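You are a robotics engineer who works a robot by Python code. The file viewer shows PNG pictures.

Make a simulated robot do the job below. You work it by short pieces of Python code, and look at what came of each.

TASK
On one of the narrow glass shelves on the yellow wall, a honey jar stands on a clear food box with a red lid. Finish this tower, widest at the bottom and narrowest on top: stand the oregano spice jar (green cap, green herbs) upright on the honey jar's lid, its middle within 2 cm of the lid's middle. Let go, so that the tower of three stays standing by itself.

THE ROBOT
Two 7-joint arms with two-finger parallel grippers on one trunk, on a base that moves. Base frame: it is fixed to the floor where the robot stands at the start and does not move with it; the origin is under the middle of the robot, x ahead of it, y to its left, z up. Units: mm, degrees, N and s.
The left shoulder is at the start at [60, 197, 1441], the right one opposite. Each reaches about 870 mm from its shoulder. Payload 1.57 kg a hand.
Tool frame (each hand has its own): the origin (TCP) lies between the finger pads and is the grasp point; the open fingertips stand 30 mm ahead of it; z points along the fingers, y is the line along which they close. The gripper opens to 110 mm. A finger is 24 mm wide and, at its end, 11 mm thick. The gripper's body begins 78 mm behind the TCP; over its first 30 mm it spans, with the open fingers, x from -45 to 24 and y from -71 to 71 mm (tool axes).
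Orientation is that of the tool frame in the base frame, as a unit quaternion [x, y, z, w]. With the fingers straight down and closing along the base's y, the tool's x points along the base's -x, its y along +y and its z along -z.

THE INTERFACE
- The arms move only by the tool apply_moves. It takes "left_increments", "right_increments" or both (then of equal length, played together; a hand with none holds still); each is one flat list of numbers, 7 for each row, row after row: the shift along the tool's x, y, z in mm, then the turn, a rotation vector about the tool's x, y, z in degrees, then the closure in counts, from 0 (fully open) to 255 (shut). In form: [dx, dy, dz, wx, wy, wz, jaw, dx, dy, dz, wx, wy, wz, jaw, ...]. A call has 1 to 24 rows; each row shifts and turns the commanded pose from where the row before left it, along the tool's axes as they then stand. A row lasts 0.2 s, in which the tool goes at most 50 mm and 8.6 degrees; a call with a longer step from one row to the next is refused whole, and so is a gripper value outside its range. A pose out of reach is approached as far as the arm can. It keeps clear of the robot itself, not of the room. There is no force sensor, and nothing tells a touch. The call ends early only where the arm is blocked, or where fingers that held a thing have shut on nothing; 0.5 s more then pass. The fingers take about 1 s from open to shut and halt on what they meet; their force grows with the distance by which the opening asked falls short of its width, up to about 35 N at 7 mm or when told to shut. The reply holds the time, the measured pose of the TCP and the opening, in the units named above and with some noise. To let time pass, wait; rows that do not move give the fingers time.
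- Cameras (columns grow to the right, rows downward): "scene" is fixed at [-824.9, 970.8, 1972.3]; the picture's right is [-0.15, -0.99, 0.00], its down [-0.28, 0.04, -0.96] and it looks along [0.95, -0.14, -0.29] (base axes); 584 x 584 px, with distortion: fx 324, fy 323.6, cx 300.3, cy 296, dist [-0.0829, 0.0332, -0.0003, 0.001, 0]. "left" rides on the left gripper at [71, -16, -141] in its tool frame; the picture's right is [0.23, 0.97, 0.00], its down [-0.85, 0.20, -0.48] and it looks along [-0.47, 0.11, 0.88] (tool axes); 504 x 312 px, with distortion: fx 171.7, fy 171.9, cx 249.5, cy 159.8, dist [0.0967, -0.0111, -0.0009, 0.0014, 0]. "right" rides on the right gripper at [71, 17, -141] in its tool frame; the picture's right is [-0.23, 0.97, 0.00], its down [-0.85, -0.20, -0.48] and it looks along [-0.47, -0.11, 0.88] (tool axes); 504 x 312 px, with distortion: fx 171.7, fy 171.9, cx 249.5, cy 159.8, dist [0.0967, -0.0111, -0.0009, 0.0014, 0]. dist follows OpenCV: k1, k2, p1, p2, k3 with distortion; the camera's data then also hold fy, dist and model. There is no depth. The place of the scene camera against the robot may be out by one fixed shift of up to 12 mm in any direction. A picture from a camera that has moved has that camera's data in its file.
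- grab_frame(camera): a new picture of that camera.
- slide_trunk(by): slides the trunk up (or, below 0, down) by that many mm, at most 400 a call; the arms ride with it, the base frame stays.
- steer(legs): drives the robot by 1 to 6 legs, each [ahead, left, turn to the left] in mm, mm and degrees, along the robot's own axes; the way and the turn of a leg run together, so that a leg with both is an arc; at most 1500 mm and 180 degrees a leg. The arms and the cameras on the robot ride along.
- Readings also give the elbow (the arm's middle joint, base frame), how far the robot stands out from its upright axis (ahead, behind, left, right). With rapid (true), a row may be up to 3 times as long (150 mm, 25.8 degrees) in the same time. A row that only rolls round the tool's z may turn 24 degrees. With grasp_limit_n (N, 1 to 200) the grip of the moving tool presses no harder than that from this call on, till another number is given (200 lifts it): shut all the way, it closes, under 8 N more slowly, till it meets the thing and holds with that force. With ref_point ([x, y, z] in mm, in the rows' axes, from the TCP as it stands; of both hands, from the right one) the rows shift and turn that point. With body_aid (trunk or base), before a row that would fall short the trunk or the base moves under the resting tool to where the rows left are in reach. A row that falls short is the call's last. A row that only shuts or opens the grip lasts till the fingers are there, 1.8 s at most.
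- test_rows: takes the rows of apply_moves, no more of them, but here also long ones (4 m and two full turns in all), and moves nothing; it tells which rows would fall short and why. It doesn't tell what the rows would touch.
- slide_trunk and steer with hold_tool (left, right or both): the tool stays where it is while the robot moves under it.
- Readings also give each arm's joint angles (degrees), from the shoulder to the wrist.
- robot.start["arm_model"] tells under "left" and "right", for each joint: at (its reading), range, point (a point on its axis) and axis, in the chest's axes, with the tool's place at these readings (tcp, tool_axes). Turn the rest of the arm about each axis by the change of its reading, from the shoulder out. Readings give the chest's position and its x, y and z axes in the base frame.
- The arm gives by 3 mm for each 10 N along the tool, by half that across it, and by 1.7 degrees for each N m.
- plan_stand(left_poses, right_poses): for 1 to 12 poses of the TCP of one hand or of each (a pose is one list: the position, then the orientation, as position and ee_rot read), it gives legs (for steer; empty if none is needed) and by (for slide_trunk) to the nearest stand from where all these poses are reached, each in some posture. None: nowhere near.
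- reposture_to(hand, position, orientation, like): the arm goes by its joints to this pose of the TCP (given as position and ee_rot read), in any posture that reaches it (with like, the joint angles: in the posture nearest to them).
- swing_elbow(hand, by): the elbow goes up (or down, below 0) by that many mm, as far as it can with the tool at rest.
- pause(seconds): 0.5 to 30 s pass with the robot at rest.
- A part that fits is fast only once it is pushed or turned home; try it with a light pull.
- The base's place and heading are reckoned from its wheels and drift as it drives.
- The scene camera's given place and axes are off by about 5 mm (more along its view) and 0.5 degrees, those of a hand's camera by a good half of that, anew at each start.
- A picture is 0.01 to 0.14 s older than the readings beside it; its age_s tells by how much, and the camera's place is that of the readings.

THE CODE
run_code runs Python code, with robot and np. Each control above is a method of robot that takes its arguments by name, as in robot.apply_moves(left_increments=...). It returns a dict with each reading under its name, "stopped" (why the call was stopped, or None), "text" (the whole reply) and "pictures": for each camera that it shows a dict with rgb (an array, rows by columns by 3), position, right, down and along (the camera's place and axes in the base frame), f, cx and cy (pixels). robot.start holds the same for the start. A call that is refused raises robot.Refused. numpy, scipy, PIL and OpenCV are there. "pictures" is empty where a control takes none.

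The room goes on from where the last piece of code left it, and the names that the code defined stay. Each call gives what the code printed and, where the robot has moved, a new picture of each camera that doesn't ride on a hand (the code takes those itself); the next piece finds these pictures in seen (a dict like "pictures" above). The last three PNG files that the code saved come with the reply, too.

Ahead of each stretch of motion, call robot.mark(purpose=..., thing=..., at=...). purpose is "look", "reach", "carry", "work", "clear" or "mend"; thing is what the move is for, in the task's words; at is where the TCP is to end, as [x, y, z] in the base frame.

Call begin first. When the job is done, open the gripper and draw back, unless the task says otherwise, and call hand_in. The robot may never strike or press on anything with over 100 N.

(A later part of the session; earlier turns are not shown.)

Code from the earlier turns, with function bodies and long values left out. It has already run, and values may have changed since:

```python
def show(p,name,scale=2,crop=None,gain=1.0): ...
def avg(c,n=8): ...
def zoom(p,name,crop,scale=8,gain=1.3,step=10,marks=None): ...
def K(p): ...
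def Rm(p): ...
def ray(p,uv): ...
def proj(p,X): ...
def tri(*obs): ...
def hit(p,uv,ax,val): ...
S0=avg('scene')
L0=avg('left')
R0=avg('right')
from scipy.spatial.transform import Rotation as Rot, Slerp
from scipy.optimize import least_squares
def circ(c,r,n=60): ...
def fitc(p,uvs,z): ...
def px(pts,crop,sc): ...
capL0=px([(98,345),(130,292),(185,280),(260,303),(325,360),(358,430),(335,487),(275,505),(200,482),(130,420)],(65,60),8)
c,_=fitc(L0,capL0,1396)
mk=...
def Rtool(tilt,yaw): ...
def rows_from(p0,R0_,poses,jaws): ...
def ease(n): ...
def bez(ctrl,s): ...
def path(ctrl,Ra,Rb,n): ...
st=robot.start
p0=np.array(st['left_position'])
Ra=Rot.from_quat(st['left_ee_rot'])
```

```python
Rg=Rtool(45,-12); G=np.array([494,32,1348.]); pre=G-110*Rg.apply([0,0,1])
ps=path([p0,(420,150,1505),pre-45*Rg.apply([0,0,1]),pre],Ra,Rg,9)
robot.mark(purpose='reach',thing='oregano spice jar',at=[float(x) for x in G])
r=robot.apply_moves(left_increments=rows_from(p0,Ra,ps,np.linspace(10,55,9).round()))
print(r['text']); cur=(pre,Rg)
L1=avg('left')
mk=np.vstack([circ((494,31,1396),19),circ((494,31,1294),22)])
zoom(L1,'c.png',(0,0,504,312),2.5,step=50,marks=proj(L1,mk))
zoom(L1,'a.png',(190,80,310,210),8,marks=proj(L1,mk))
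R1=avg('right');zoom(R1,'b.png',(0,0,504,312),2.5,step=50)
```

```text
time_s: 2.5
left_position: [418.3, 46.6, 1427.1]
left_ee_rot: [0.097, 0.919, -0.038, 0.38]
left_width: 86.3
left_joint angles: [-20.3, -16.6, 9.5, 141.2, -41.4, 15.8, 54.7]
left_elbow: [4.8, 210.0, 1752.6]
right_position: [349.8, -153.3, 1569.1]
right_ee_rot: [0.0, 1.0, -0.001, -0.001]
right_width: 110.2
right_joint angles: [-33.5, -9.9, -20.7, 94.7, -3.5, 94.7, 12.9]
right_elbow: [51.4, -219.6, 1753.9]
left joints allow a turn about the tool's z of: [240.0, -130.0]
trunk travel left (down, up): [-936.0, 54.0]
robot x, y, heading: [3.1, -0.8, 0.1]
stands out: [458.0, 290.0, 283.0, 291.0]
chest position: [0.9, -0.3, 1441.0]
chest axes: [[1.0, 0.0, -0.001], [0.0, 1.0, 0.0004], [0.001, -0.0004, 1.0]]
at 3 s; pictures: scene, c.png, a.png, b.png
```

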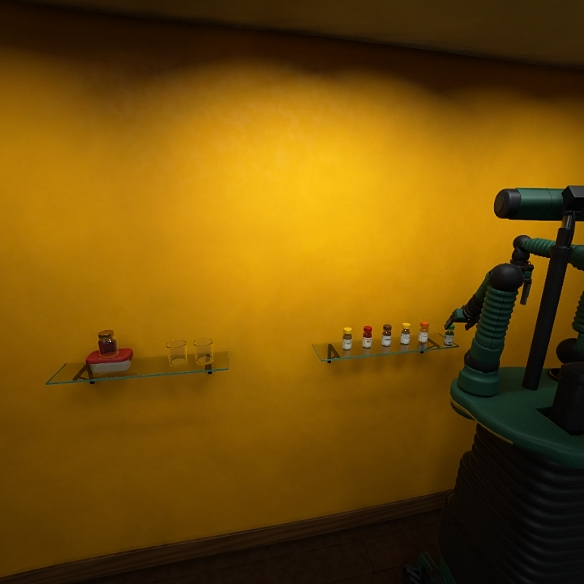

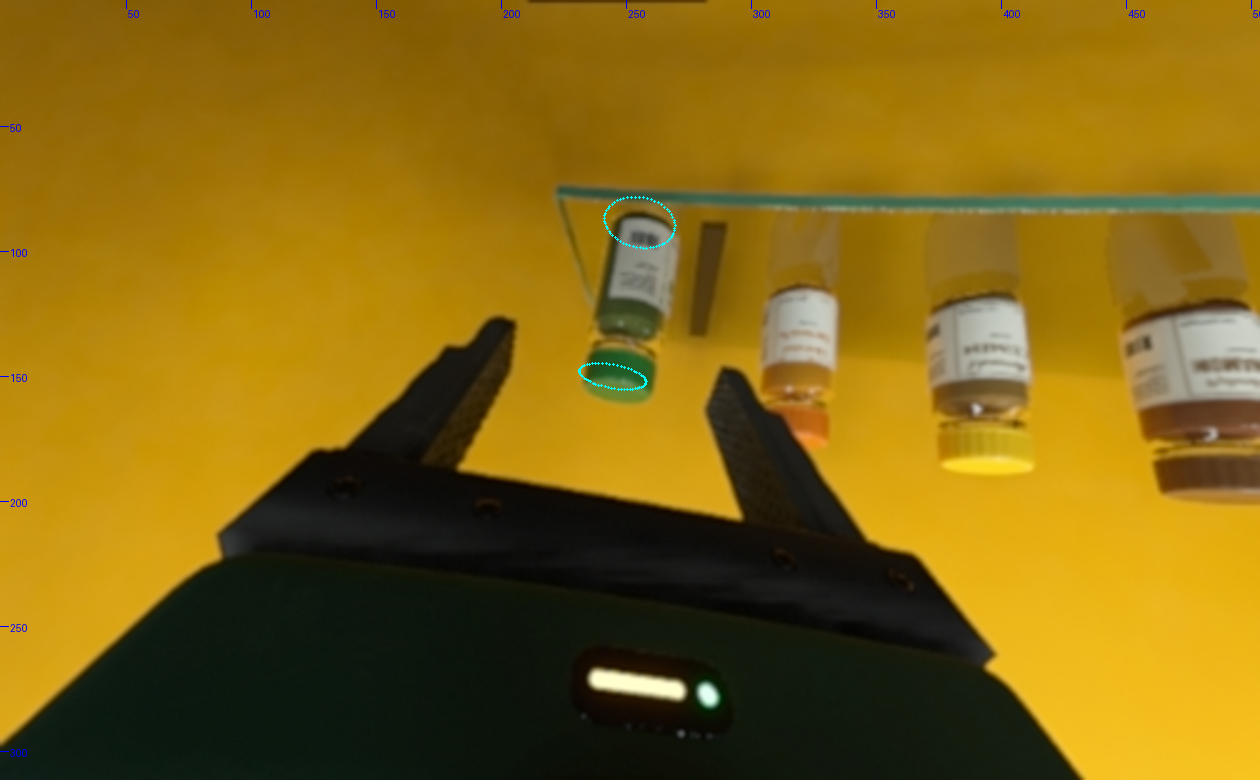

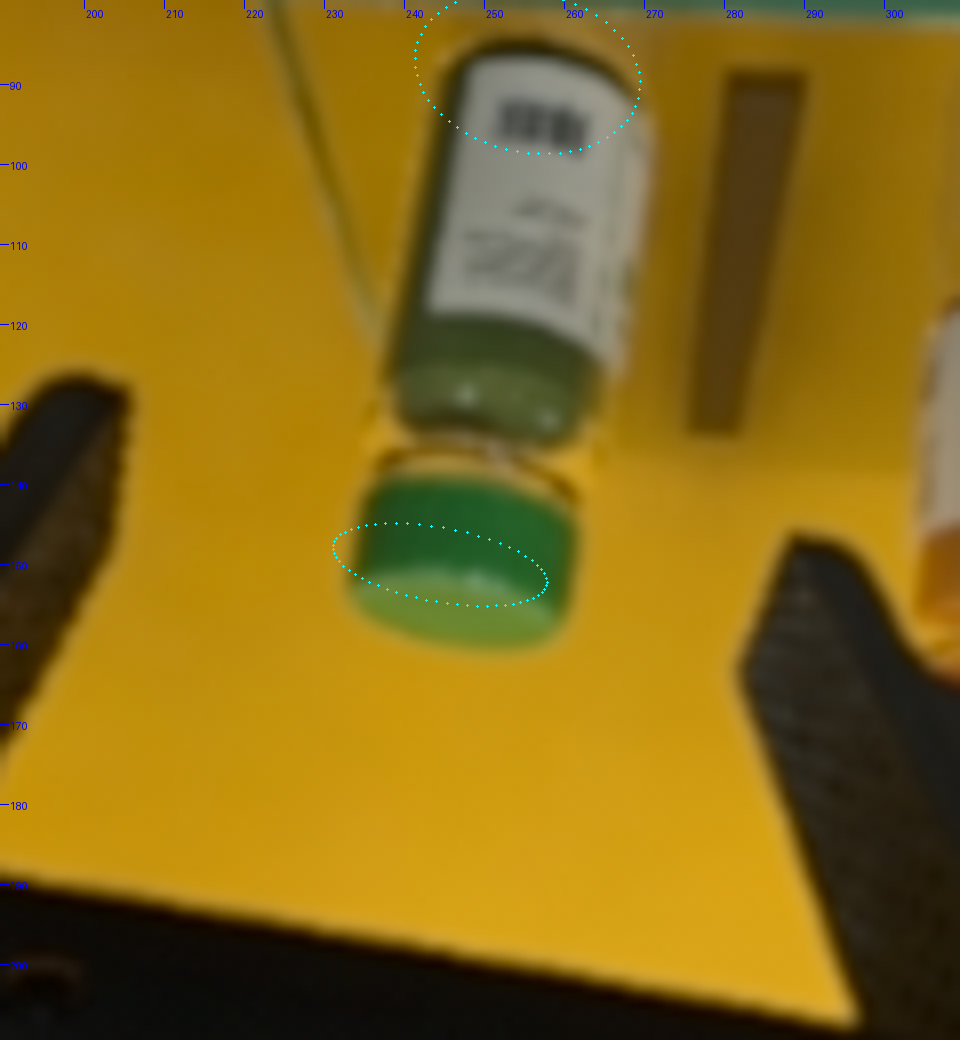

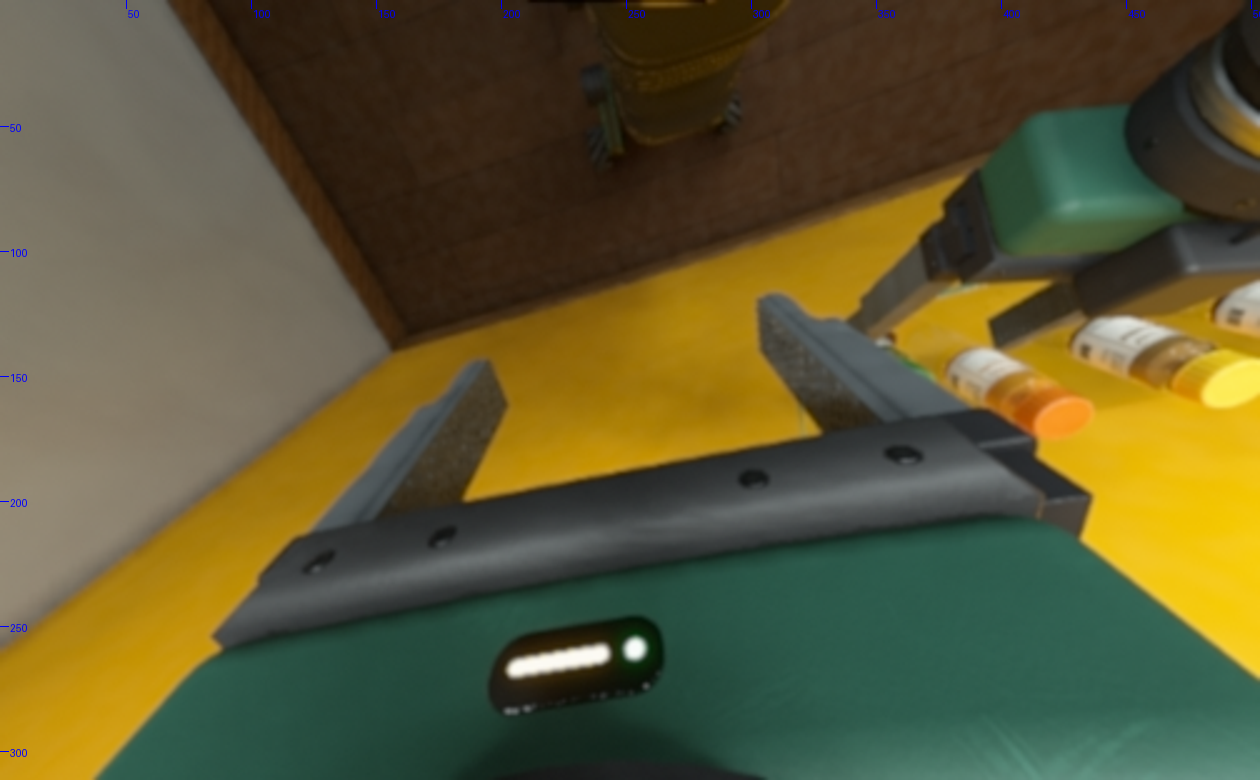

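```python
print('green',tri((L1,(246.2,155.7)),(L0,(93.5,108.3))))
print('yellow2',tri((L1,(987/2.5,465/2.5)),(L0,(594/2.5,412/2.5))))
print('FR',tri((L1,(558/2.5,191/2.5)),(L0,(104.5,77.5))))
print(L1['position'])
zoom(L1,'a.png',(210,60,430,200),5.5)
zoom(L0,'b.png',(170,110,330,190),8)
Rr=Rot.from_quat(r['left_ee_rot']);pp=np.array(r['left_position'])
tips=np.array([[sx*12,sy*r['left_width']/2,z] for sx in(-1,1) for sy in(-1,1) for z in (30,15,0,-15)])
zoom(L1,'c.png',(160,110,330,210),7,gain=2,marks=proj(L1,pp+Rr.apply(tips)))
```

```text
green (array([ 489.6,   35.9, 1404.1]), [1.0, 1.0])
yellow2 (array([ 532.2,  245. , 1405.4]), [0.6, 0.6])
FR (array([ 470.8,  -15.1, 1297.6]), [0.3, 0.3])
[ 268.8   61.4 1478. ]
at 3 s; pictures: a.png, b.png, c.png
```

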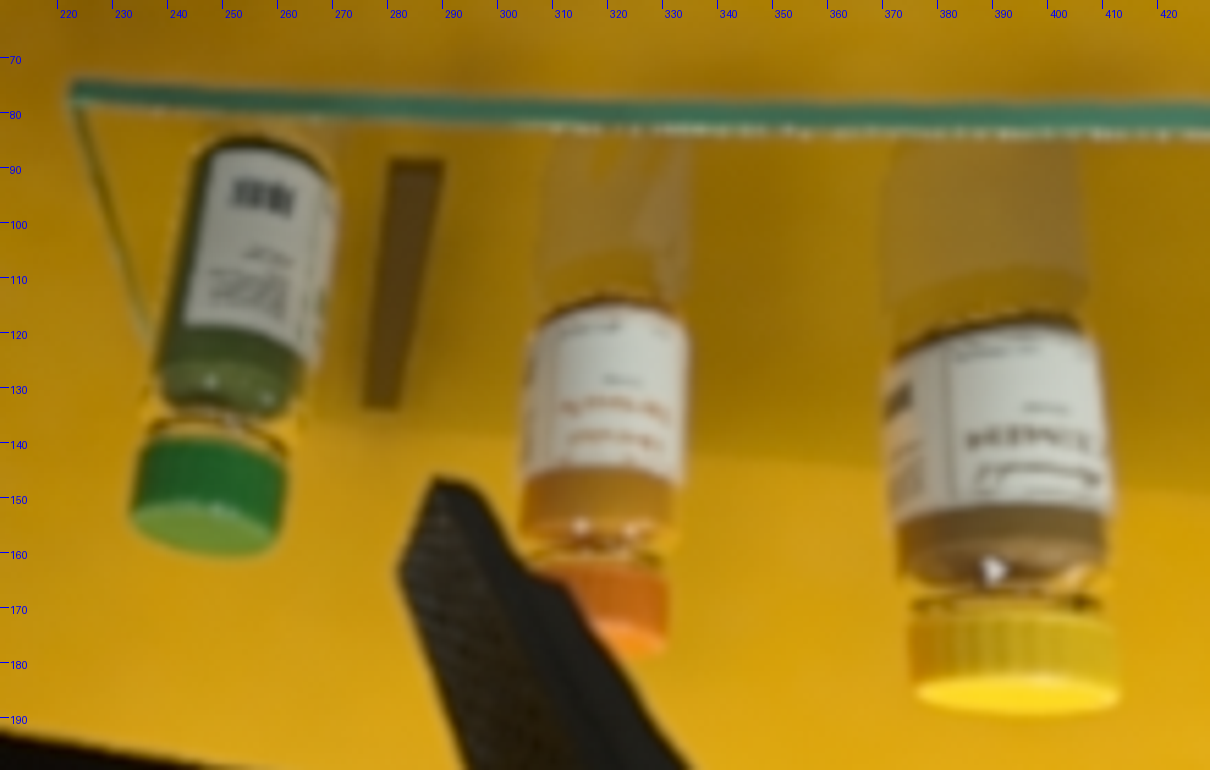

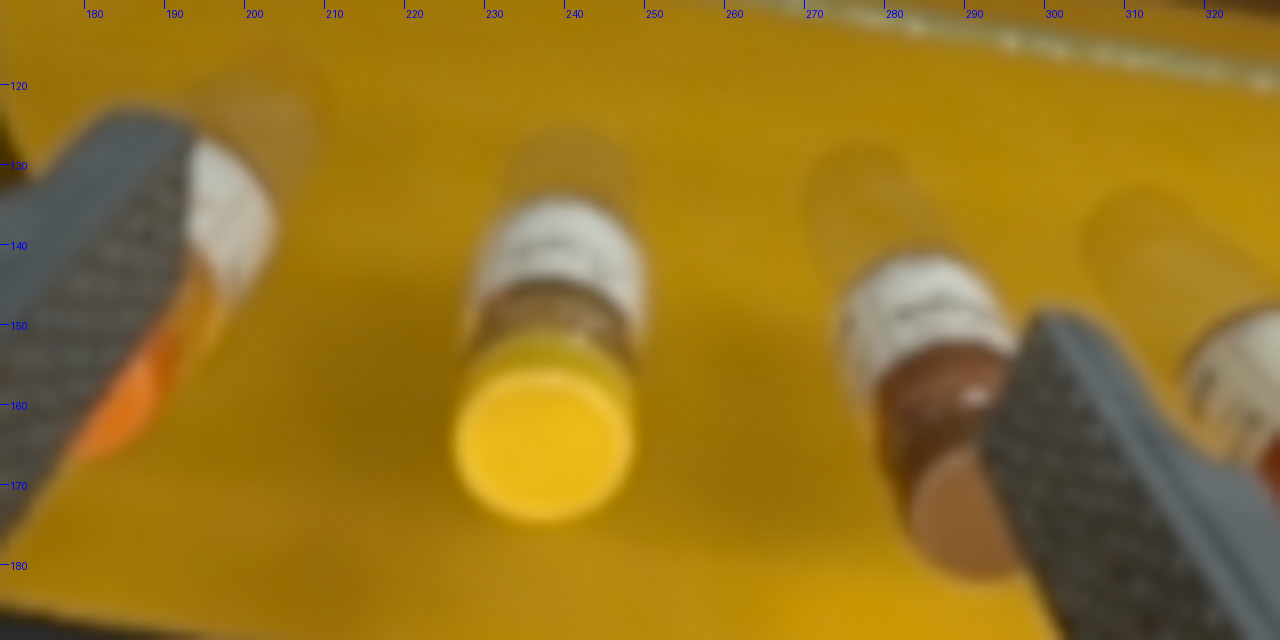

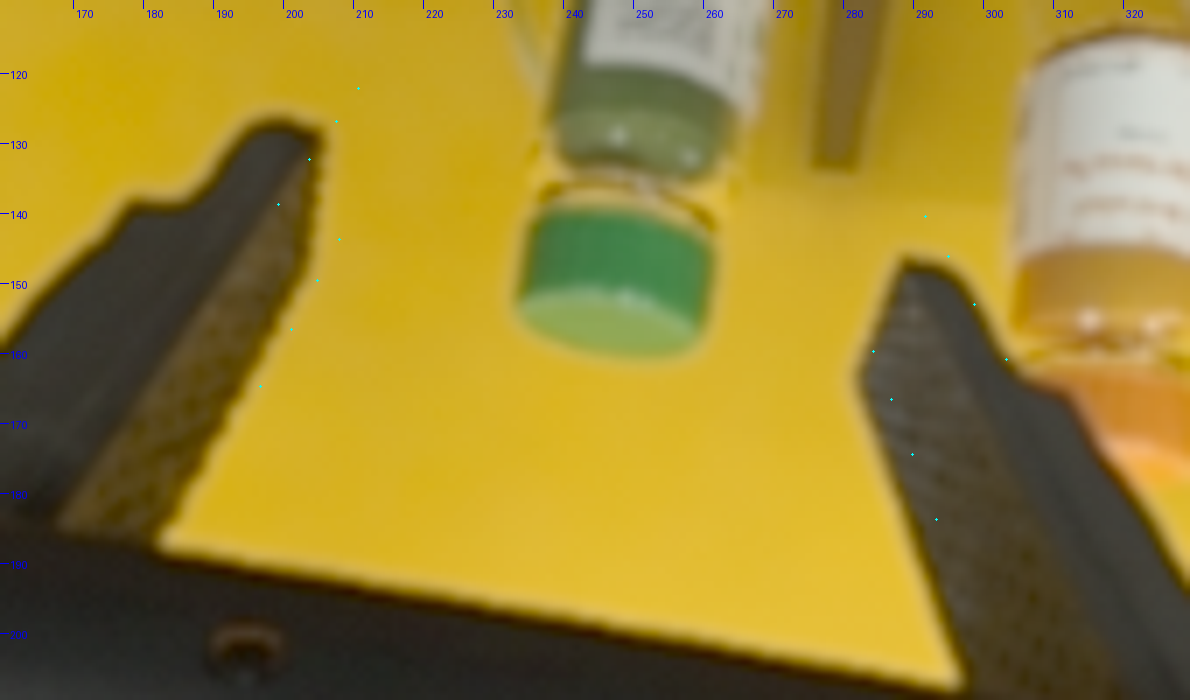

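```python
def corr(p,e):
    q=dict(p);R=Rm(p)
    q['position']=p['position']+R.T@e[:3]
    R2=Rot.from_rotvec(e[3:6],degrees=True).as_matrix().T@R
    q['right'],q['down'],q['along']=R2
    return q
obs={'green':[(S0,'s',(450,324.9)),(L0,'l',(93.5,108.3)),(L1,'l',(246.2,155.7))],
'y1':[(S0,'s',(347.3,328)),(L0,'l',(406.8,189.7))],
'red':[(S0,'s',(367.3,326.6)),(L0,'l',(349.6,181))],
'brown':[(S0,'s',(386.8,325.1)),(L0,'l',(292.5,172.8))],
'y2':[(S0,'s',(405.8,323.6)),(L0,'l',(237.5,164.8)),(L1,'l',(394.6,185.7)),(R0,'r',(493.2,152.7))],
'or':[(S0,'s',(424.2,322)),(R0,'r',(424.3,166.6))],
'FR':[(S0,'s',(458.3,345.6)),(L0,'l',(104.3,77.3)),(L1,'l',(222.5,76))],
'FL':[(S0,'s',(320.7,359.7)),(L0,'l',(459.5,138))],
'BL':[(S0,'s',(311.6,343.7)),(L0,'l',(407.7,199.5))],
'br':[(L0,'l',(163,104.2)),(L1,'l',(285.2,88.5))]}
names=list(obs)
tipobs=[((1,-1),(205.6,127.7)),((-1,-1),(203.2,147.5)),((1,1),(288.3,146)),((-1,1),(281.8,163))]
pp1,Rr1=pp.copy(),Rr
def res(x):
    E={'s':x[:6],'l':x[6:12],'r':x[12:18]};o=[]
    o+=list(x[:3]/9)+list(x[3:6]/.4)+list(x[6:9]/2.5)+list(x[9:12]/.3)+list(x[12:15]/2.5)+list(x[15:18]/.3)
    hw,hy,tz=x[18:21]; o+=[(hw-11)/2,(hy-43.2)/1.5,(tz-30)/2]
    for (sx,sy),uv in tipobs:
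        o+=list((proj(corr(L1,E['l']),pp1+Rr1.apply([sx*hw,sy*hy,tz]))[0]-uv)/1.0)
    for i,n in enumerate(names):
        for p,c,uv in obs[n]:
            o+=list((proj(corr(p,E[c]),x[21+3*i:24+3*i])[0]-uv)/0.5)
    return np.array(o)
x0=np.r_[np.zeros(18),11,43,30,np.concatenate([tri(*[(p,uv) for p,c,uv in obs[n]])[0] for n in names])]
s=least_squares(res,x0);x=s.x
print(x[:18].reshape(3,6).round(2),x[18:21].round(1),s.cost)
for i,n in enumerate(names): print(n,x[21+3*i:24+3*i].round(1))
ES,EL,ER=x[:6].copy(),x[6:12].copy(),x[12:18].copy()
J=x[21:24].copy()
mk=np.vstack([circ(J,18.7),circ((J[0],J[1],J[2]-105),21.5),circ((J[0],J[1],J[2]-37),21.5)])
zoom(L1,'a.png',(210,65,300,170),9,marks=proj(corr(L1,EL),mk))
print('jar in tool',Rr1.inv().apply(J-[0,0,52]-pp1))
```

```text
[[ 2.37  0.66  1.97  0.01 -0.   -0.29]
 [ 2.69 -3.81 -1.88  0.07  0.4   0.08]
 [-0.19  1.33  0.22 -0.11 -0.04  0.16]] [11.  44.2 28.8] 5.69868115523957
green [ 484.8   39.5 1401.1]
y1 [ 508.8  545.9 1404.1]
red [ 514.9  447.4 1403.2]
brown [ 522.6  346.8 1401.3]
y2 [ 528.3  248.6 1401.7]
or [ 533.8  148.5 1402.8]
FR [ 465.1  -11.1 1295.6]
FL [ 422.9  686.8 1298. ]
BL [ 589.5  696.7 1298.7]
br [ 490.2   80.4 1284.1]
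jar in tool [  7.95271008   6.52807645 102.27501931]
at 3 s; pictures: a.png
```

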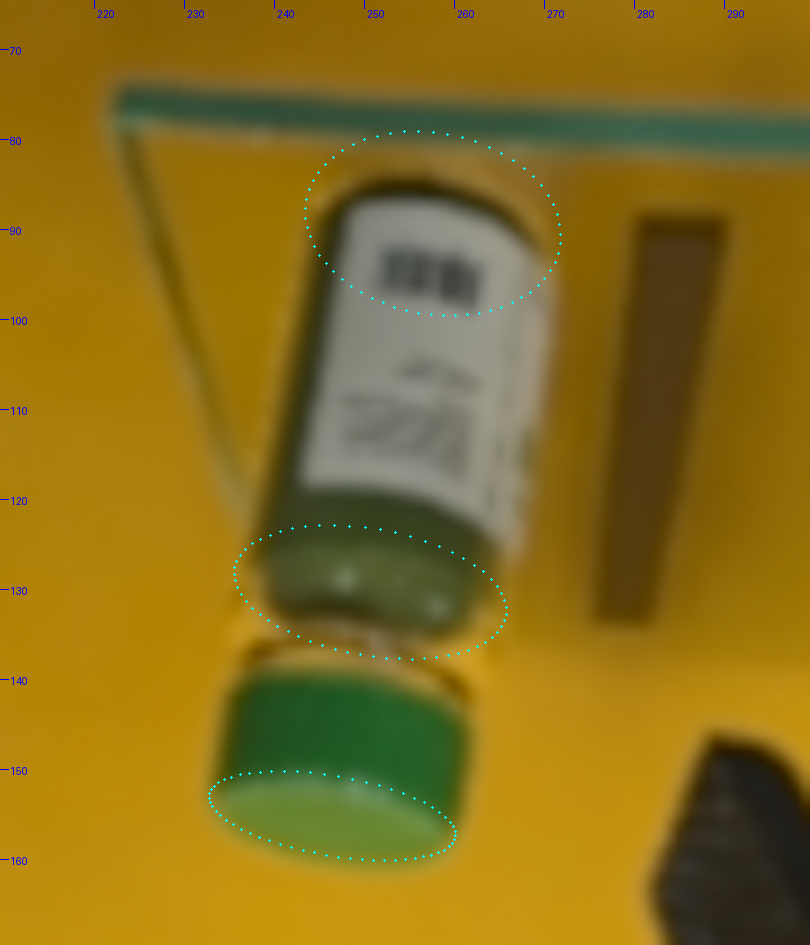

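```python
G=np.array([486,39,1349.])
ps=path([cur[0],G-55*Rg.apply([0,0,1]),G],Rg,Rg,5)
rows=rows_from(cur[0],cur[1],ps,[55]*5)
robot.mark(purpose='reach',thing='oregano spice jar',at=[float(x) for x in G])
r=robot.apply_moves(left_increments=rows)
print(r['text']); cur=(G.copy(),Rg); r2=r
L2=avg('left')
mk=np.vstack([circ(J,18.7),circ((J[0],J[1],1300),21.5),circ((J[0],J[1],J[2]-37),21.5)])
zoom(L2,'a.png',(160,70,330,240),6,gain=1.6,marks=proj(corr(L2,EL),mk))
```

```text
time_s: 4.7
left_position: [483.8, 38.0, 1349.9]
left_ee_rot: [0.097, 0.919, -0.038, 0.379]
left_width: 86.3
left_joint angles: [6.2, 6.7, 33.4, 136.6, -115.9, 14.9, 124.8]
left_elbow: [126.6, 185.2, 1747.2]
right_position: [350.0, -153.6, 1568.7]
right_ee_rot: [0.0, 1.0, -0.001, -0.002]
right_width: 110.2
right_joint angles: [-33.5, -10.0, -20.6, 94.7, -3.5, 94.7, 12.9]
right_elbow: [52.4, -218.2, 1751.2]
left joints allow a turn about the tool's z of: [310.0, -50.0]
trunk travel left (down, up): [-936.0, 54.0]
robot x, y, heading: [3.1, -0.8, 0.1]
stands out: [525.0, 290.0, 271.0, 291.0]
chest position: [2.5, -0.0, 1439.0]
chest axes: [[1.0, 0.0, -0.0017], [0.0, 1.0, 0.0003], [0.0017, -0.0003, 1.0]]
at 5 s; pictures: scene, a.png
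```

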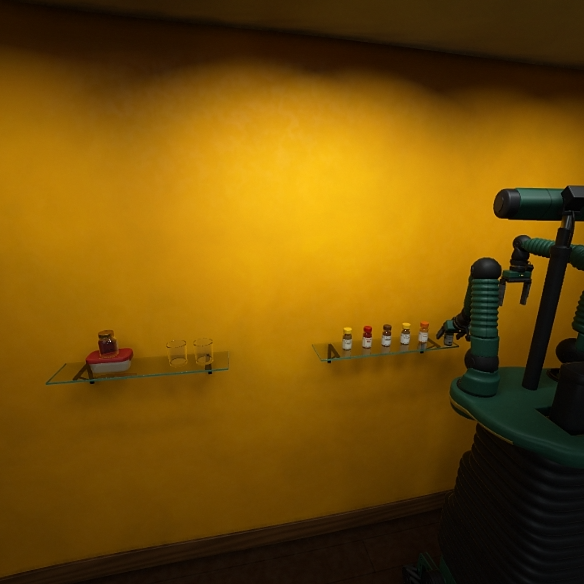

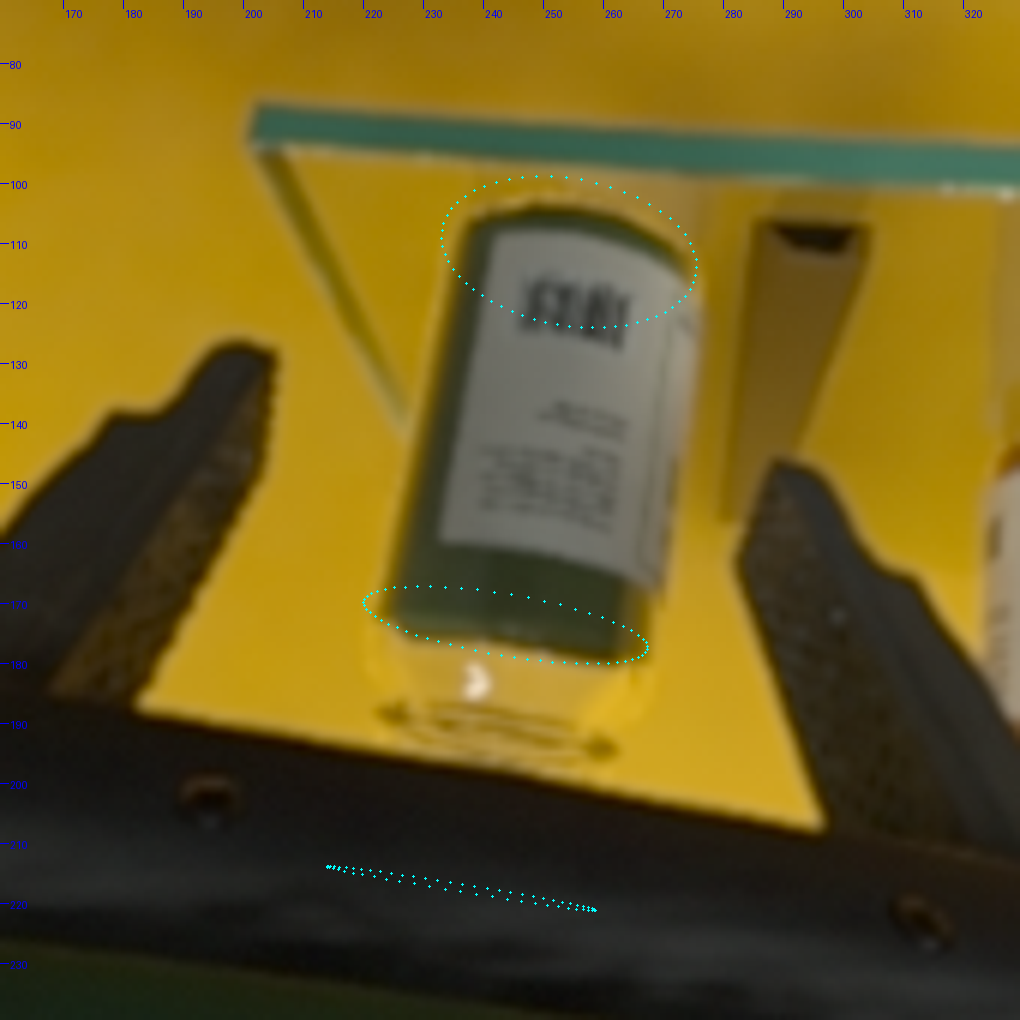

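```python
G2=G+Rg.apply([0,1.5,0])
r=robot.apply_moves(left_increments=[0,1.5,0,0,0,0,255, 0,0,0,0,0,0,255],grasp_limit_n=20)
print(r['text']); cur=(G2.copy(),Rg); r3=r
L3=avg('left')
zoom(L3,'a.png',(160,70,330,240),6,gain=1.6,marks=proj(corr(L3,EL),mk))
print(tri((corr(L2,EL),(200.8,93.3)),(corr(L0,EL),(103,77.5)),(corr(L1,EL),(222.2,78.3))))
```

```text
time_s: 5.8
left_position: [485.4, 40.0, 1350.6]
left_ee_rot: [0.096, 0.919, -0.042, 0.381]
left_width: 61.1
left_joint angles: [7.0, 6.5, 33.6, 136.7, -117.9, 14.3, 126.6]
left_elbow: [128.2, 184.9, 1745.3]
right_position: [349.0, -154.7, 1569.3]
right_ee_rot: [0.0, 1.0, -0.001, -0.001]
right_width: 110.2
right_joint angles: [-33.5, -10.0, -20.6, 94.7, -3.5, 94.7, 12.9]
right_elbow: [52.4, -218.2, 1751.2]
left joints allow a turn about the tool's z of: [310.0, -50.0]
trunk travel left (down, up): [-936.0, 54.0]
robot x, y, heading: [3.1, -0.8, 0.1]
stands out: [522.0, 290.0, 271.0, 291.0]
chest position: [1.7, -0.1, 1440.1]
chest axes: [[1.0, 0.0, -0.0011], [0.0, 1.0, 0.0004], [0.0011, -0.0004, 1.0]]
(array([ 465.4,  -10.6, 1299.1]), [0.6, 0.7, 0.2])
at 6 s; pictures: scene, a.png
```

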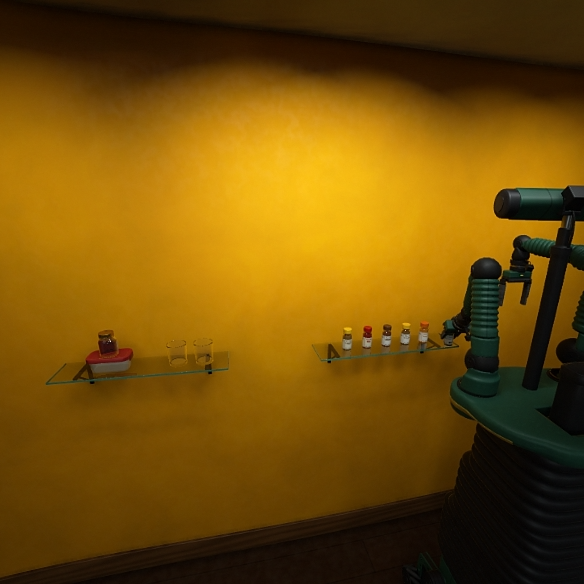

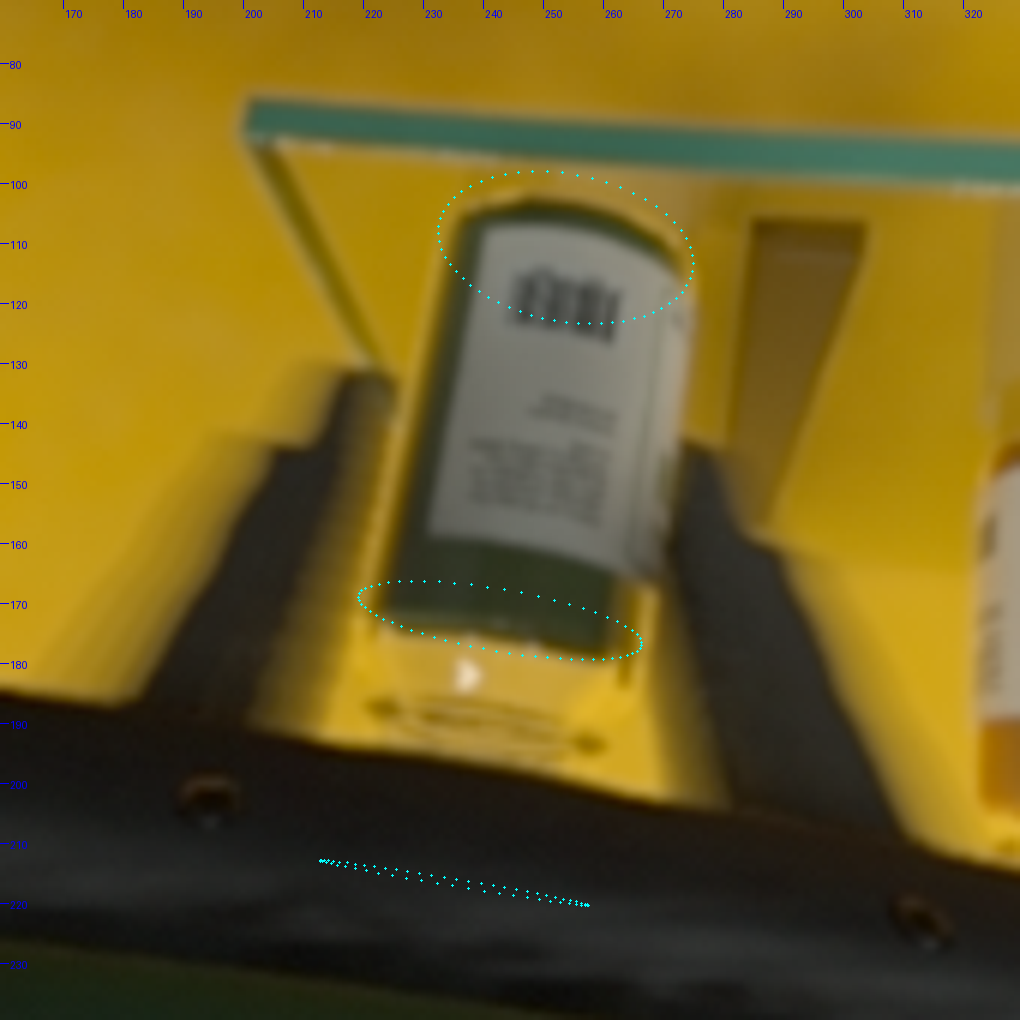

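```python
L3=avg('left',12)
zoom(L3,'a.png',(190,80,310,210),8,gain=1.6)
Sc=corr(S0,ES)
for n,uv in [('FL',(45.8,383.3)),('BL',(65.6,363.3)),('FR',(228,368.5)),('BR',(228,351))]: print(n,hit(Sc,uv,2,1297))
for x_ in (440,460,480): print(hit(Sc,(105.3,332),0,x_),hit(Sc,(108.5,353.5),0,x_))
print('box front bottom',hit(Sc,(108,372),2,1301))
C=np.array([465,495,1575.]);Rc=Rtool(45,22)
psC=path([cur[0],cur[0]+[-5,0,200],(450,170,1575),C],Rg,Rc,20)
rowsC=rows_from(cur[0],cur[1],psC,[255]*20)
print(np.array([p for p,_ in psC]).round(0)); print(np.linalg.norm(np.array(rowsC).reshape(-1,7)[:,:3],axis=1).round(0))
print(robot.test_rows(left_increments=rowsC)['text'])
print(robot.test_rows(left_increments=rows_from(cur[0],cur[1],psC+[((525,535,1512),Rc)],[255]*21))['text'])
```

```text
FL [ 363.  1785.4 1297. ]
BL [ 526.  1794.7 1297. ]
FR [ 400.5 1084.8 1297. ]
BR [ 565.9 1094.6 1297. ]
[ 440.  1562.7 1469.2] [ 440.  1566.2 1374.5]
[ 460.  1572.1 1461.3] [ 460.  1575.6 1365. ]
[ 480.  1581.5 1453.3] [ 480.  1585.1 1355.6]
box front bottom [ 420. 1573. 1301.]
[[ 486.   41. 1366.]
 [ 485.   42. 1385.]
 [ 484.   45. 1407.]
 [ 482.   50. 1429.]
 [ 481.   57. 1451.]
 [ 478.   67. 1472.]
 [ 476.   81. 1491.]
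 [ 473.   99. 1509.]
 [ 471.  120. 1524.]
 [ 468.  146. 1537.]
 [ 466.  175. 1548.]
 [ 464.  208. 1556.]
 [ 462.  243. 1563.]
 [ 461.  281. 1567.]
 [ 461.  321. 1571.]
 [ 461.  360. 1573.]
 [ 462.  399. 1574.]
 [ 463.  435. 1575.]
 [ 464.  468. 1575.]
 [ 465.  495. 1575.]]
[17. 20. 22. 23. 23. 24. 24. 25. 27. 29. 31. 34. 36. 38. 39. 40. 39. 36.
 33. 27.]
every row is in reach
every row is in reach
at 6 s; pictures: scene, a.png
```

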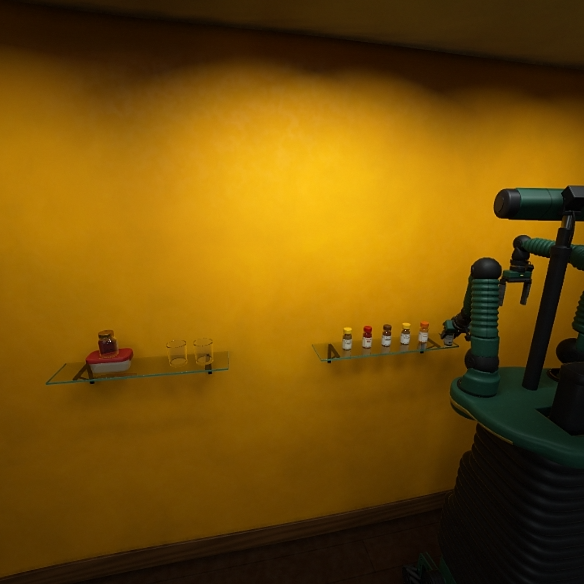

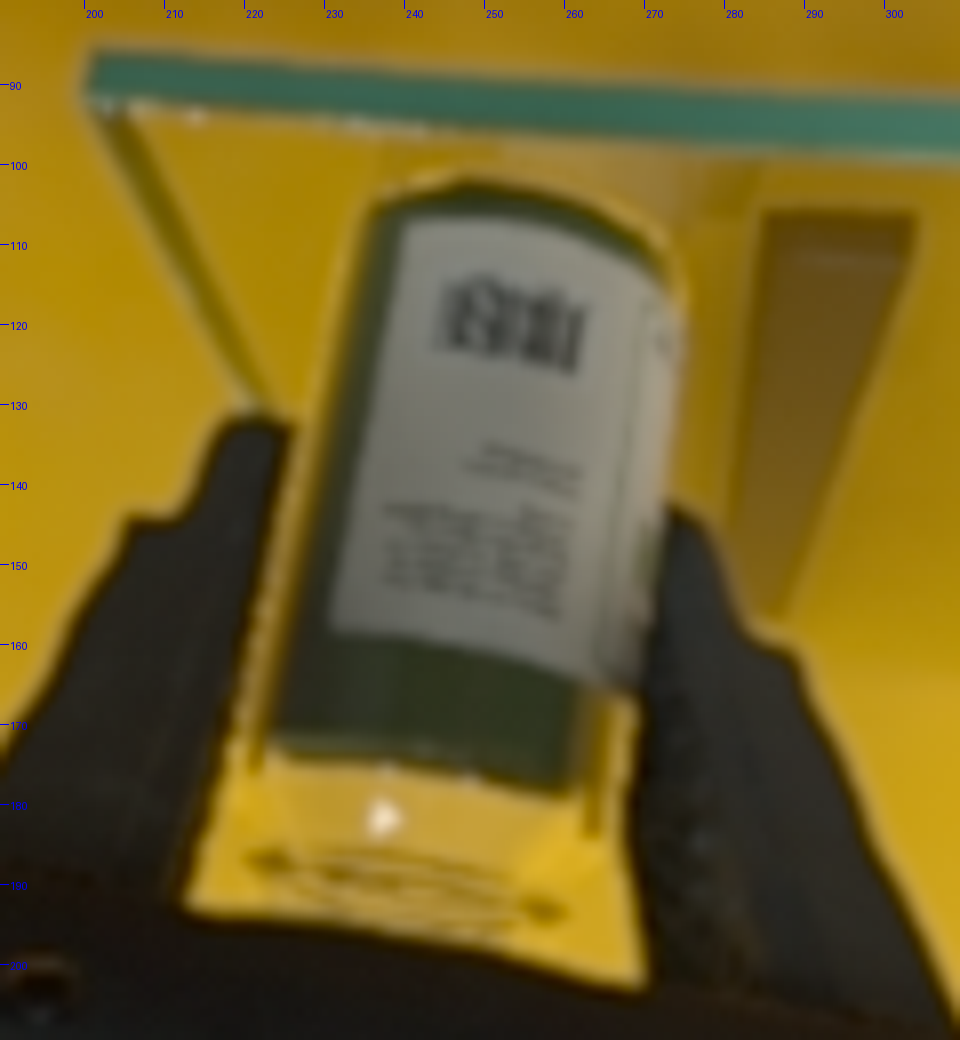

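```python
robot.mark(purpose='carry',thing='oregano spice jar',at=[float(v) for v in C])
r=robot.apply_moves(left_increments=rowsC)
print(r['text']); cur=(C.copy(),Rc); r4=r
L4=avg('left',12)
zoom(L4,'a.png',(190,80,310,210),8,gain=1.6)
zoom(L4,'b.png',(0,0,504,312),2.5,step=50,gain=1.6)
```

```text
time_s: 10.4
left_position: [476.5, 72.2, 1482.7]
left_ee_rot: [0.021, 0.924, -0.011, 0.382]
left_width: 0.0
left_joint angles: [80.3, 26.9, 122.1, 126.1, -70.2, 48.7, 75.3]
left_elbow: [110.2, 316.9, 1726.2]
right_position: [349.2, -153.3, 1568.8]
right_ee_rot: [0.0, 1.0, -0.001, -0.001]
right_width: 110.2
right_joint angles: [-33.5, -10.0, -20.6, 94.8, -3.5, 94.6, 12.9]
right_elbow: [52.4, -218.2, 1751.2]
left joints allow a turn about the tool's z of: [250.0, -110.0]
trunk travel left (down, up): [-937.0, 53.0]
robot x, y, heading: [3.1, -0.8, 0.1]
stands out: [506.0, 290.0, 388.0, 290.0]
chest position: [1.4, 0.0, 1441.1]
chest axes: [[1.0, 0.0, -0.0011], [0.0, 1.0, -0.0002], [0.0011, 0.0002, 1.0]]
stopped in row 7 (left hand): the held thing left the tool; the commanded pose is now the measured one
at 10 s; pictures: scene, a.png, b.png
```

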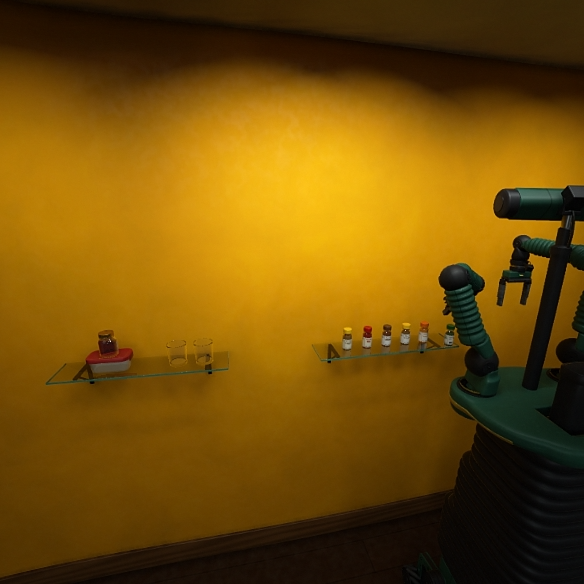

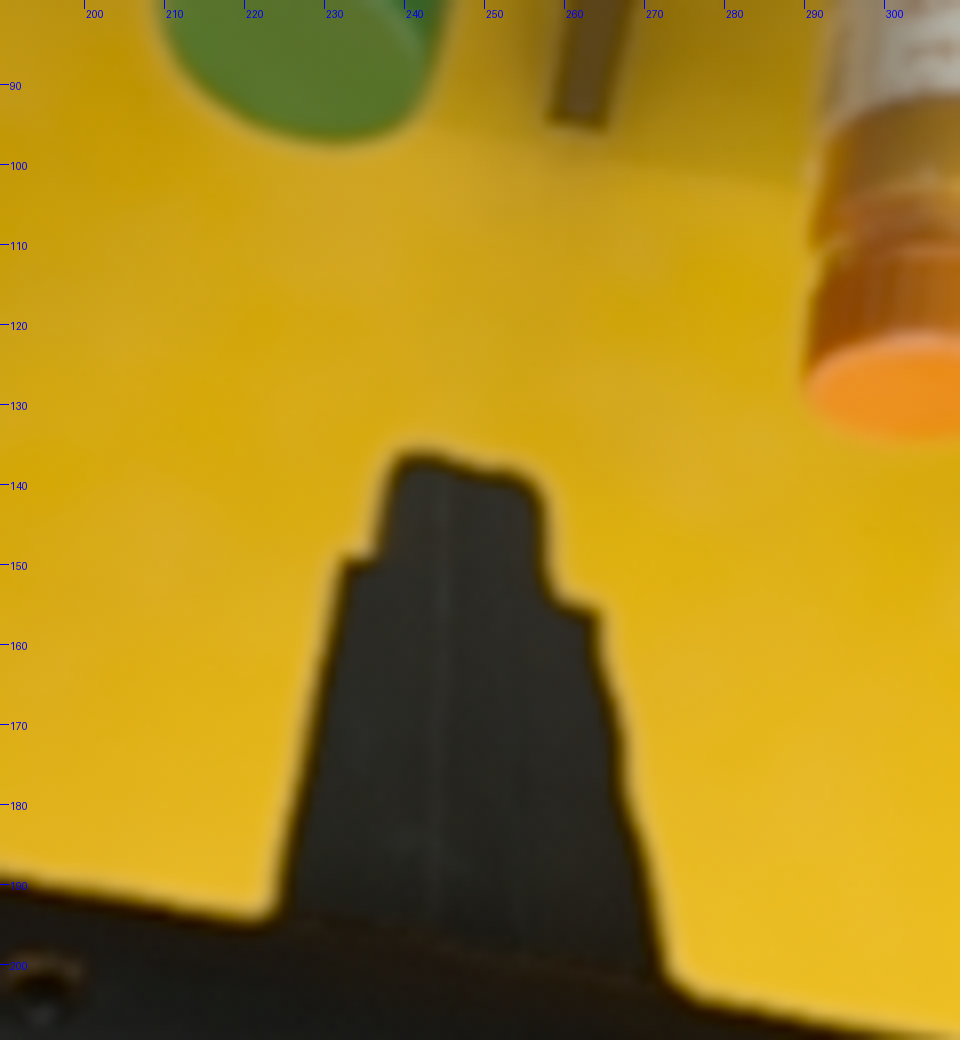

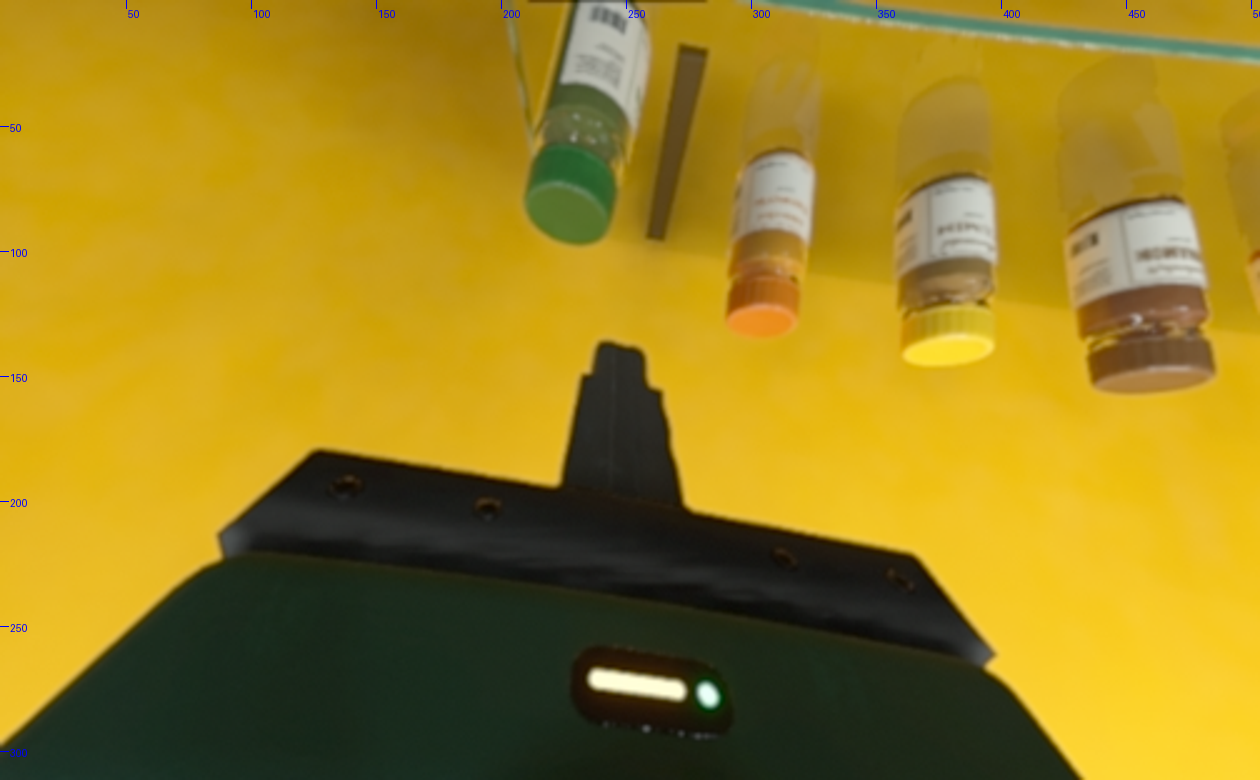

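```python
cur=(np.array(r['left_position']),Rot.from_quat(r['left_ee_rot']))
mk=np.vstack([circ(J,18.7),circ((J[0],J[1],1300),21.5),circ((J[0],J[1],J[2]-18),18.7)])
zoom(L4,'a.png',(190,0,290,110),9,gain=1.4,marks=proj(corr(L4,EL),mk))
S4=avg('scene');zoom(S4,'b.png',(410,315,470,355),20,marks=proj(corr(S4,ES),mk))
R4=avg('right');zoom(R4,'c.png',(295,95,504,195),6)
```

```text
at 10 s; pictures: a.png, b.png, c.png
```

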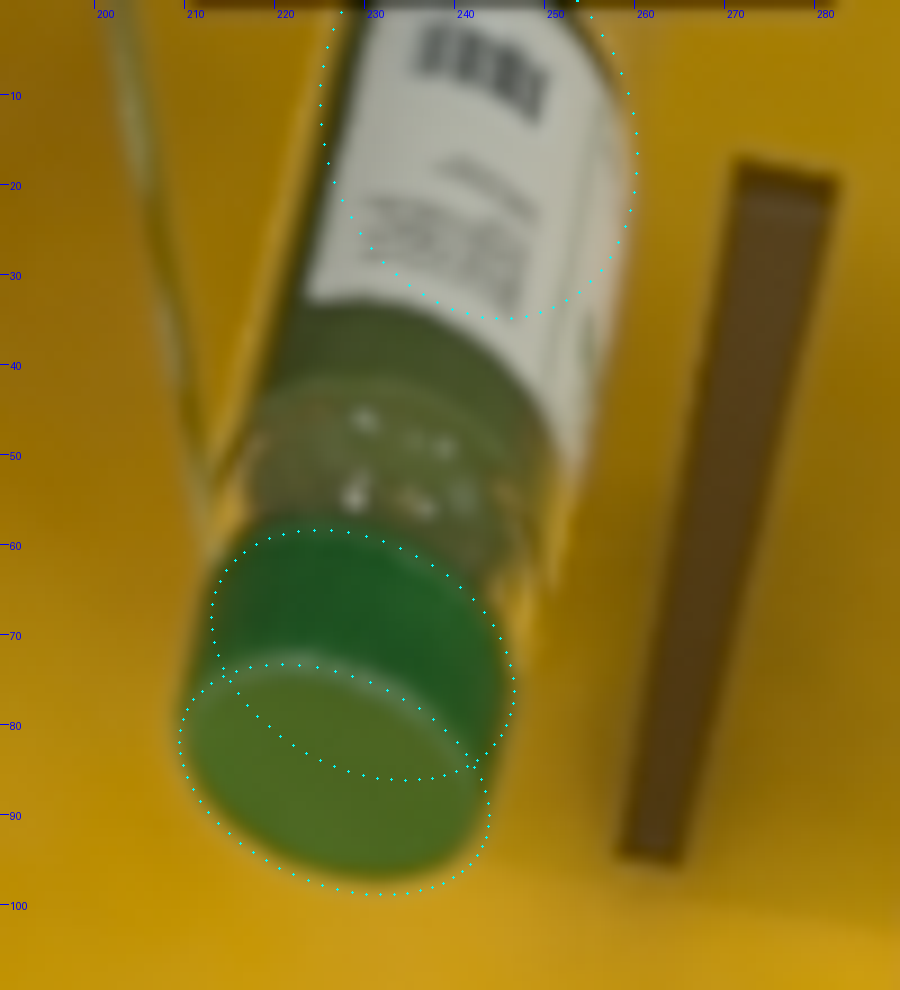

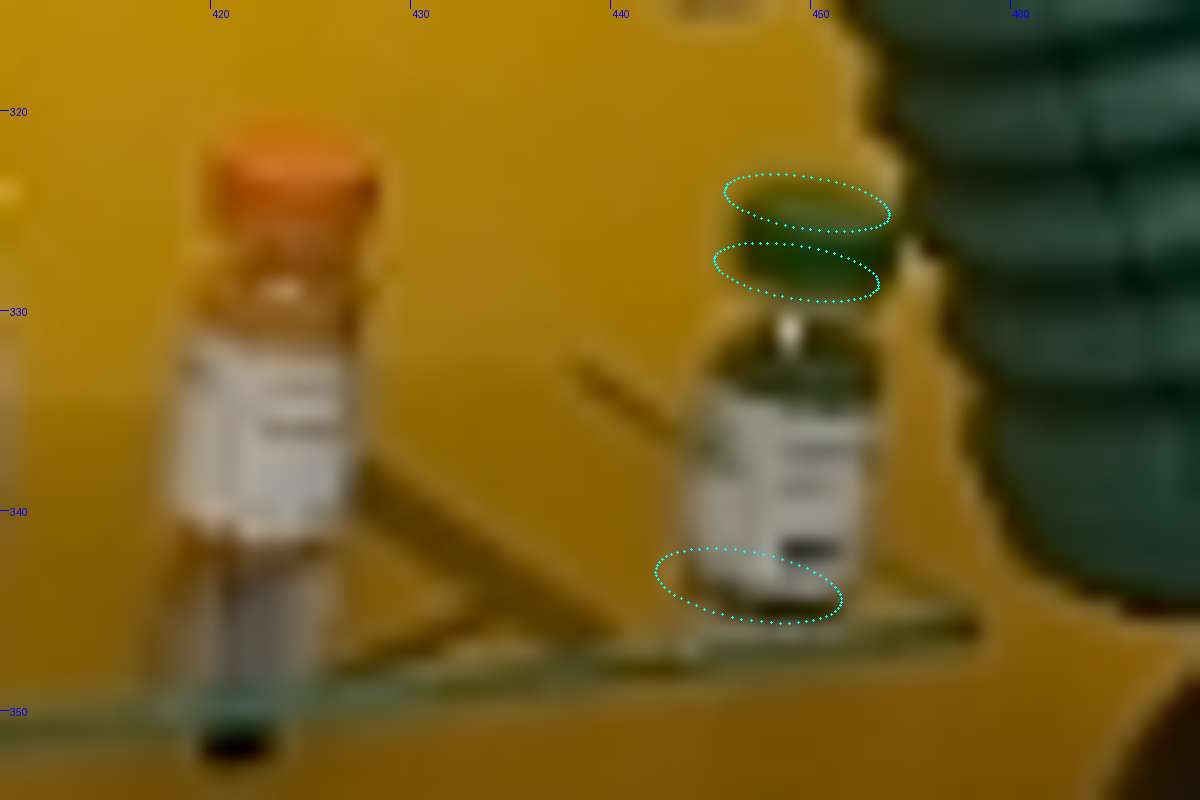

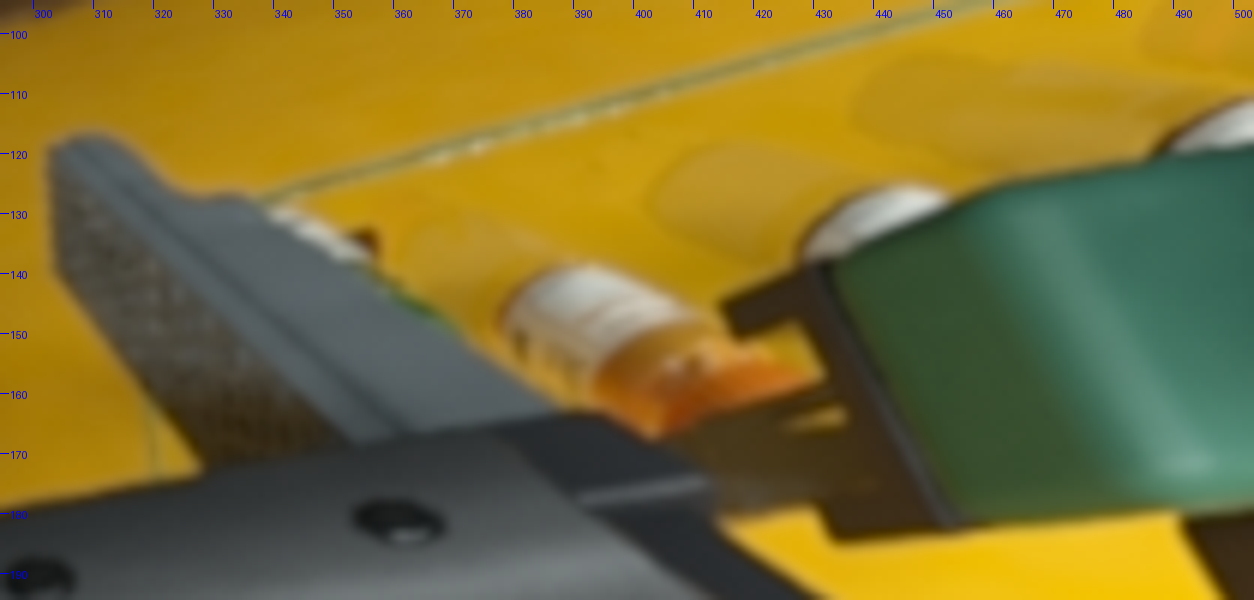

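```python
capL4=px([(183,735),(205,685),(250,660),(305,655),(380,675),(440,715),(478,770),(478,825),(440,868),(375,882),(300,868),(235,830),(195,785)],(190,0),9)
c4,e4=fitc(corr(L4,EL),capL4,1401);print(c4,e4)
G=np.array([484.5,38.5,1344.]);Rg=Rtool(45,-3)
ps=path([cur[0],(468,45,1470),(470,39,1440),G],cur[1],Rg,10)
print(np.array([p for p,_ in ps]).round(0))
rows=rows_from(cur[0],cur[1],ps,[55]*10)
t=robot.test_rows(left_increments=rows)['text'];print(t)
if 'every row' in t:
    robot.mark(purpose='mend',thing='oregano spice jar',at=[float(v) for v in G])
    r=robot.apply_moves(left_increments=rows,grasp_limit_n=200)
    print(r['text']); cur=(G.copy(),Rg); r5=r
    L5=avg('left')
    mk=np.vstack([circ((J[0],J[1],1300),21.5),circ((J[0],J[1],J[2]-37),21.5)])
    zoom(L5,'a.png',(160,70,330,240),6,gain=1.6,marks=proj(corr(L5,EL),mk))
```

```text
[483.   39.2  18.2] [-0.3 -0.6 -0.3  0.1  0.4  0.4  0.2 -0.4 -0.4 -0.2  0.4  0.3  0.3]
[[ 475.   67. 1480.]
 [ 473.   61. 1476.]
 [ 472.   55. 1469.]
 [ 471.   50. 1458.]
 [ 472.   45. 1445.]
 [ 473.   42. 1427.]
 [ 476.   40. 1406.]
 [ 479.   39. 1383.]
 [ 482.   39. 1362.]
 [ 484.   38. 1344.]]
every row is in reach
time_s: 13.1
left_position: [484.0, 38.8, 1344.0]
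left_ee_rot: [0.024, 0.924, -0.006, 0.381]
left_width: 86.0
left_joint angles: [96.3, -14.3, 123.5, 134.9, -108.8, 9.2, 135.2]
left_elbow: [100.6, 107.5, 1738.9]
right_position: [349.1, -153.5, 1568.8]
right_ee_rot: [0.0, 1.0, -0.001, -0.001]
right_width: 110.2
right_joint angles: [-33.5, -10.0, -20.6, 94.9, -3.6, 94.5, 12.9]
right_elbow: [47.9, -218.2, 1752.1]
left joints allow a turn about the tool's z of: [330.0, -40.0]
trunk travel left (down, up): [-937.0, 53.0]
robot x, y, heading: [3.2, -0.6, 0.1]
stands out: [516.0, 290.0, 271.0, 290.0]
chest position: [1.4, -0.2, 1441.5]
chest axes: [[1.0, 0.0, -0.001], [0.0, 1.0, 0.0001], [0.001, -0.0001, 1.0]]
at 13 s; pictures: scene, a.png
```

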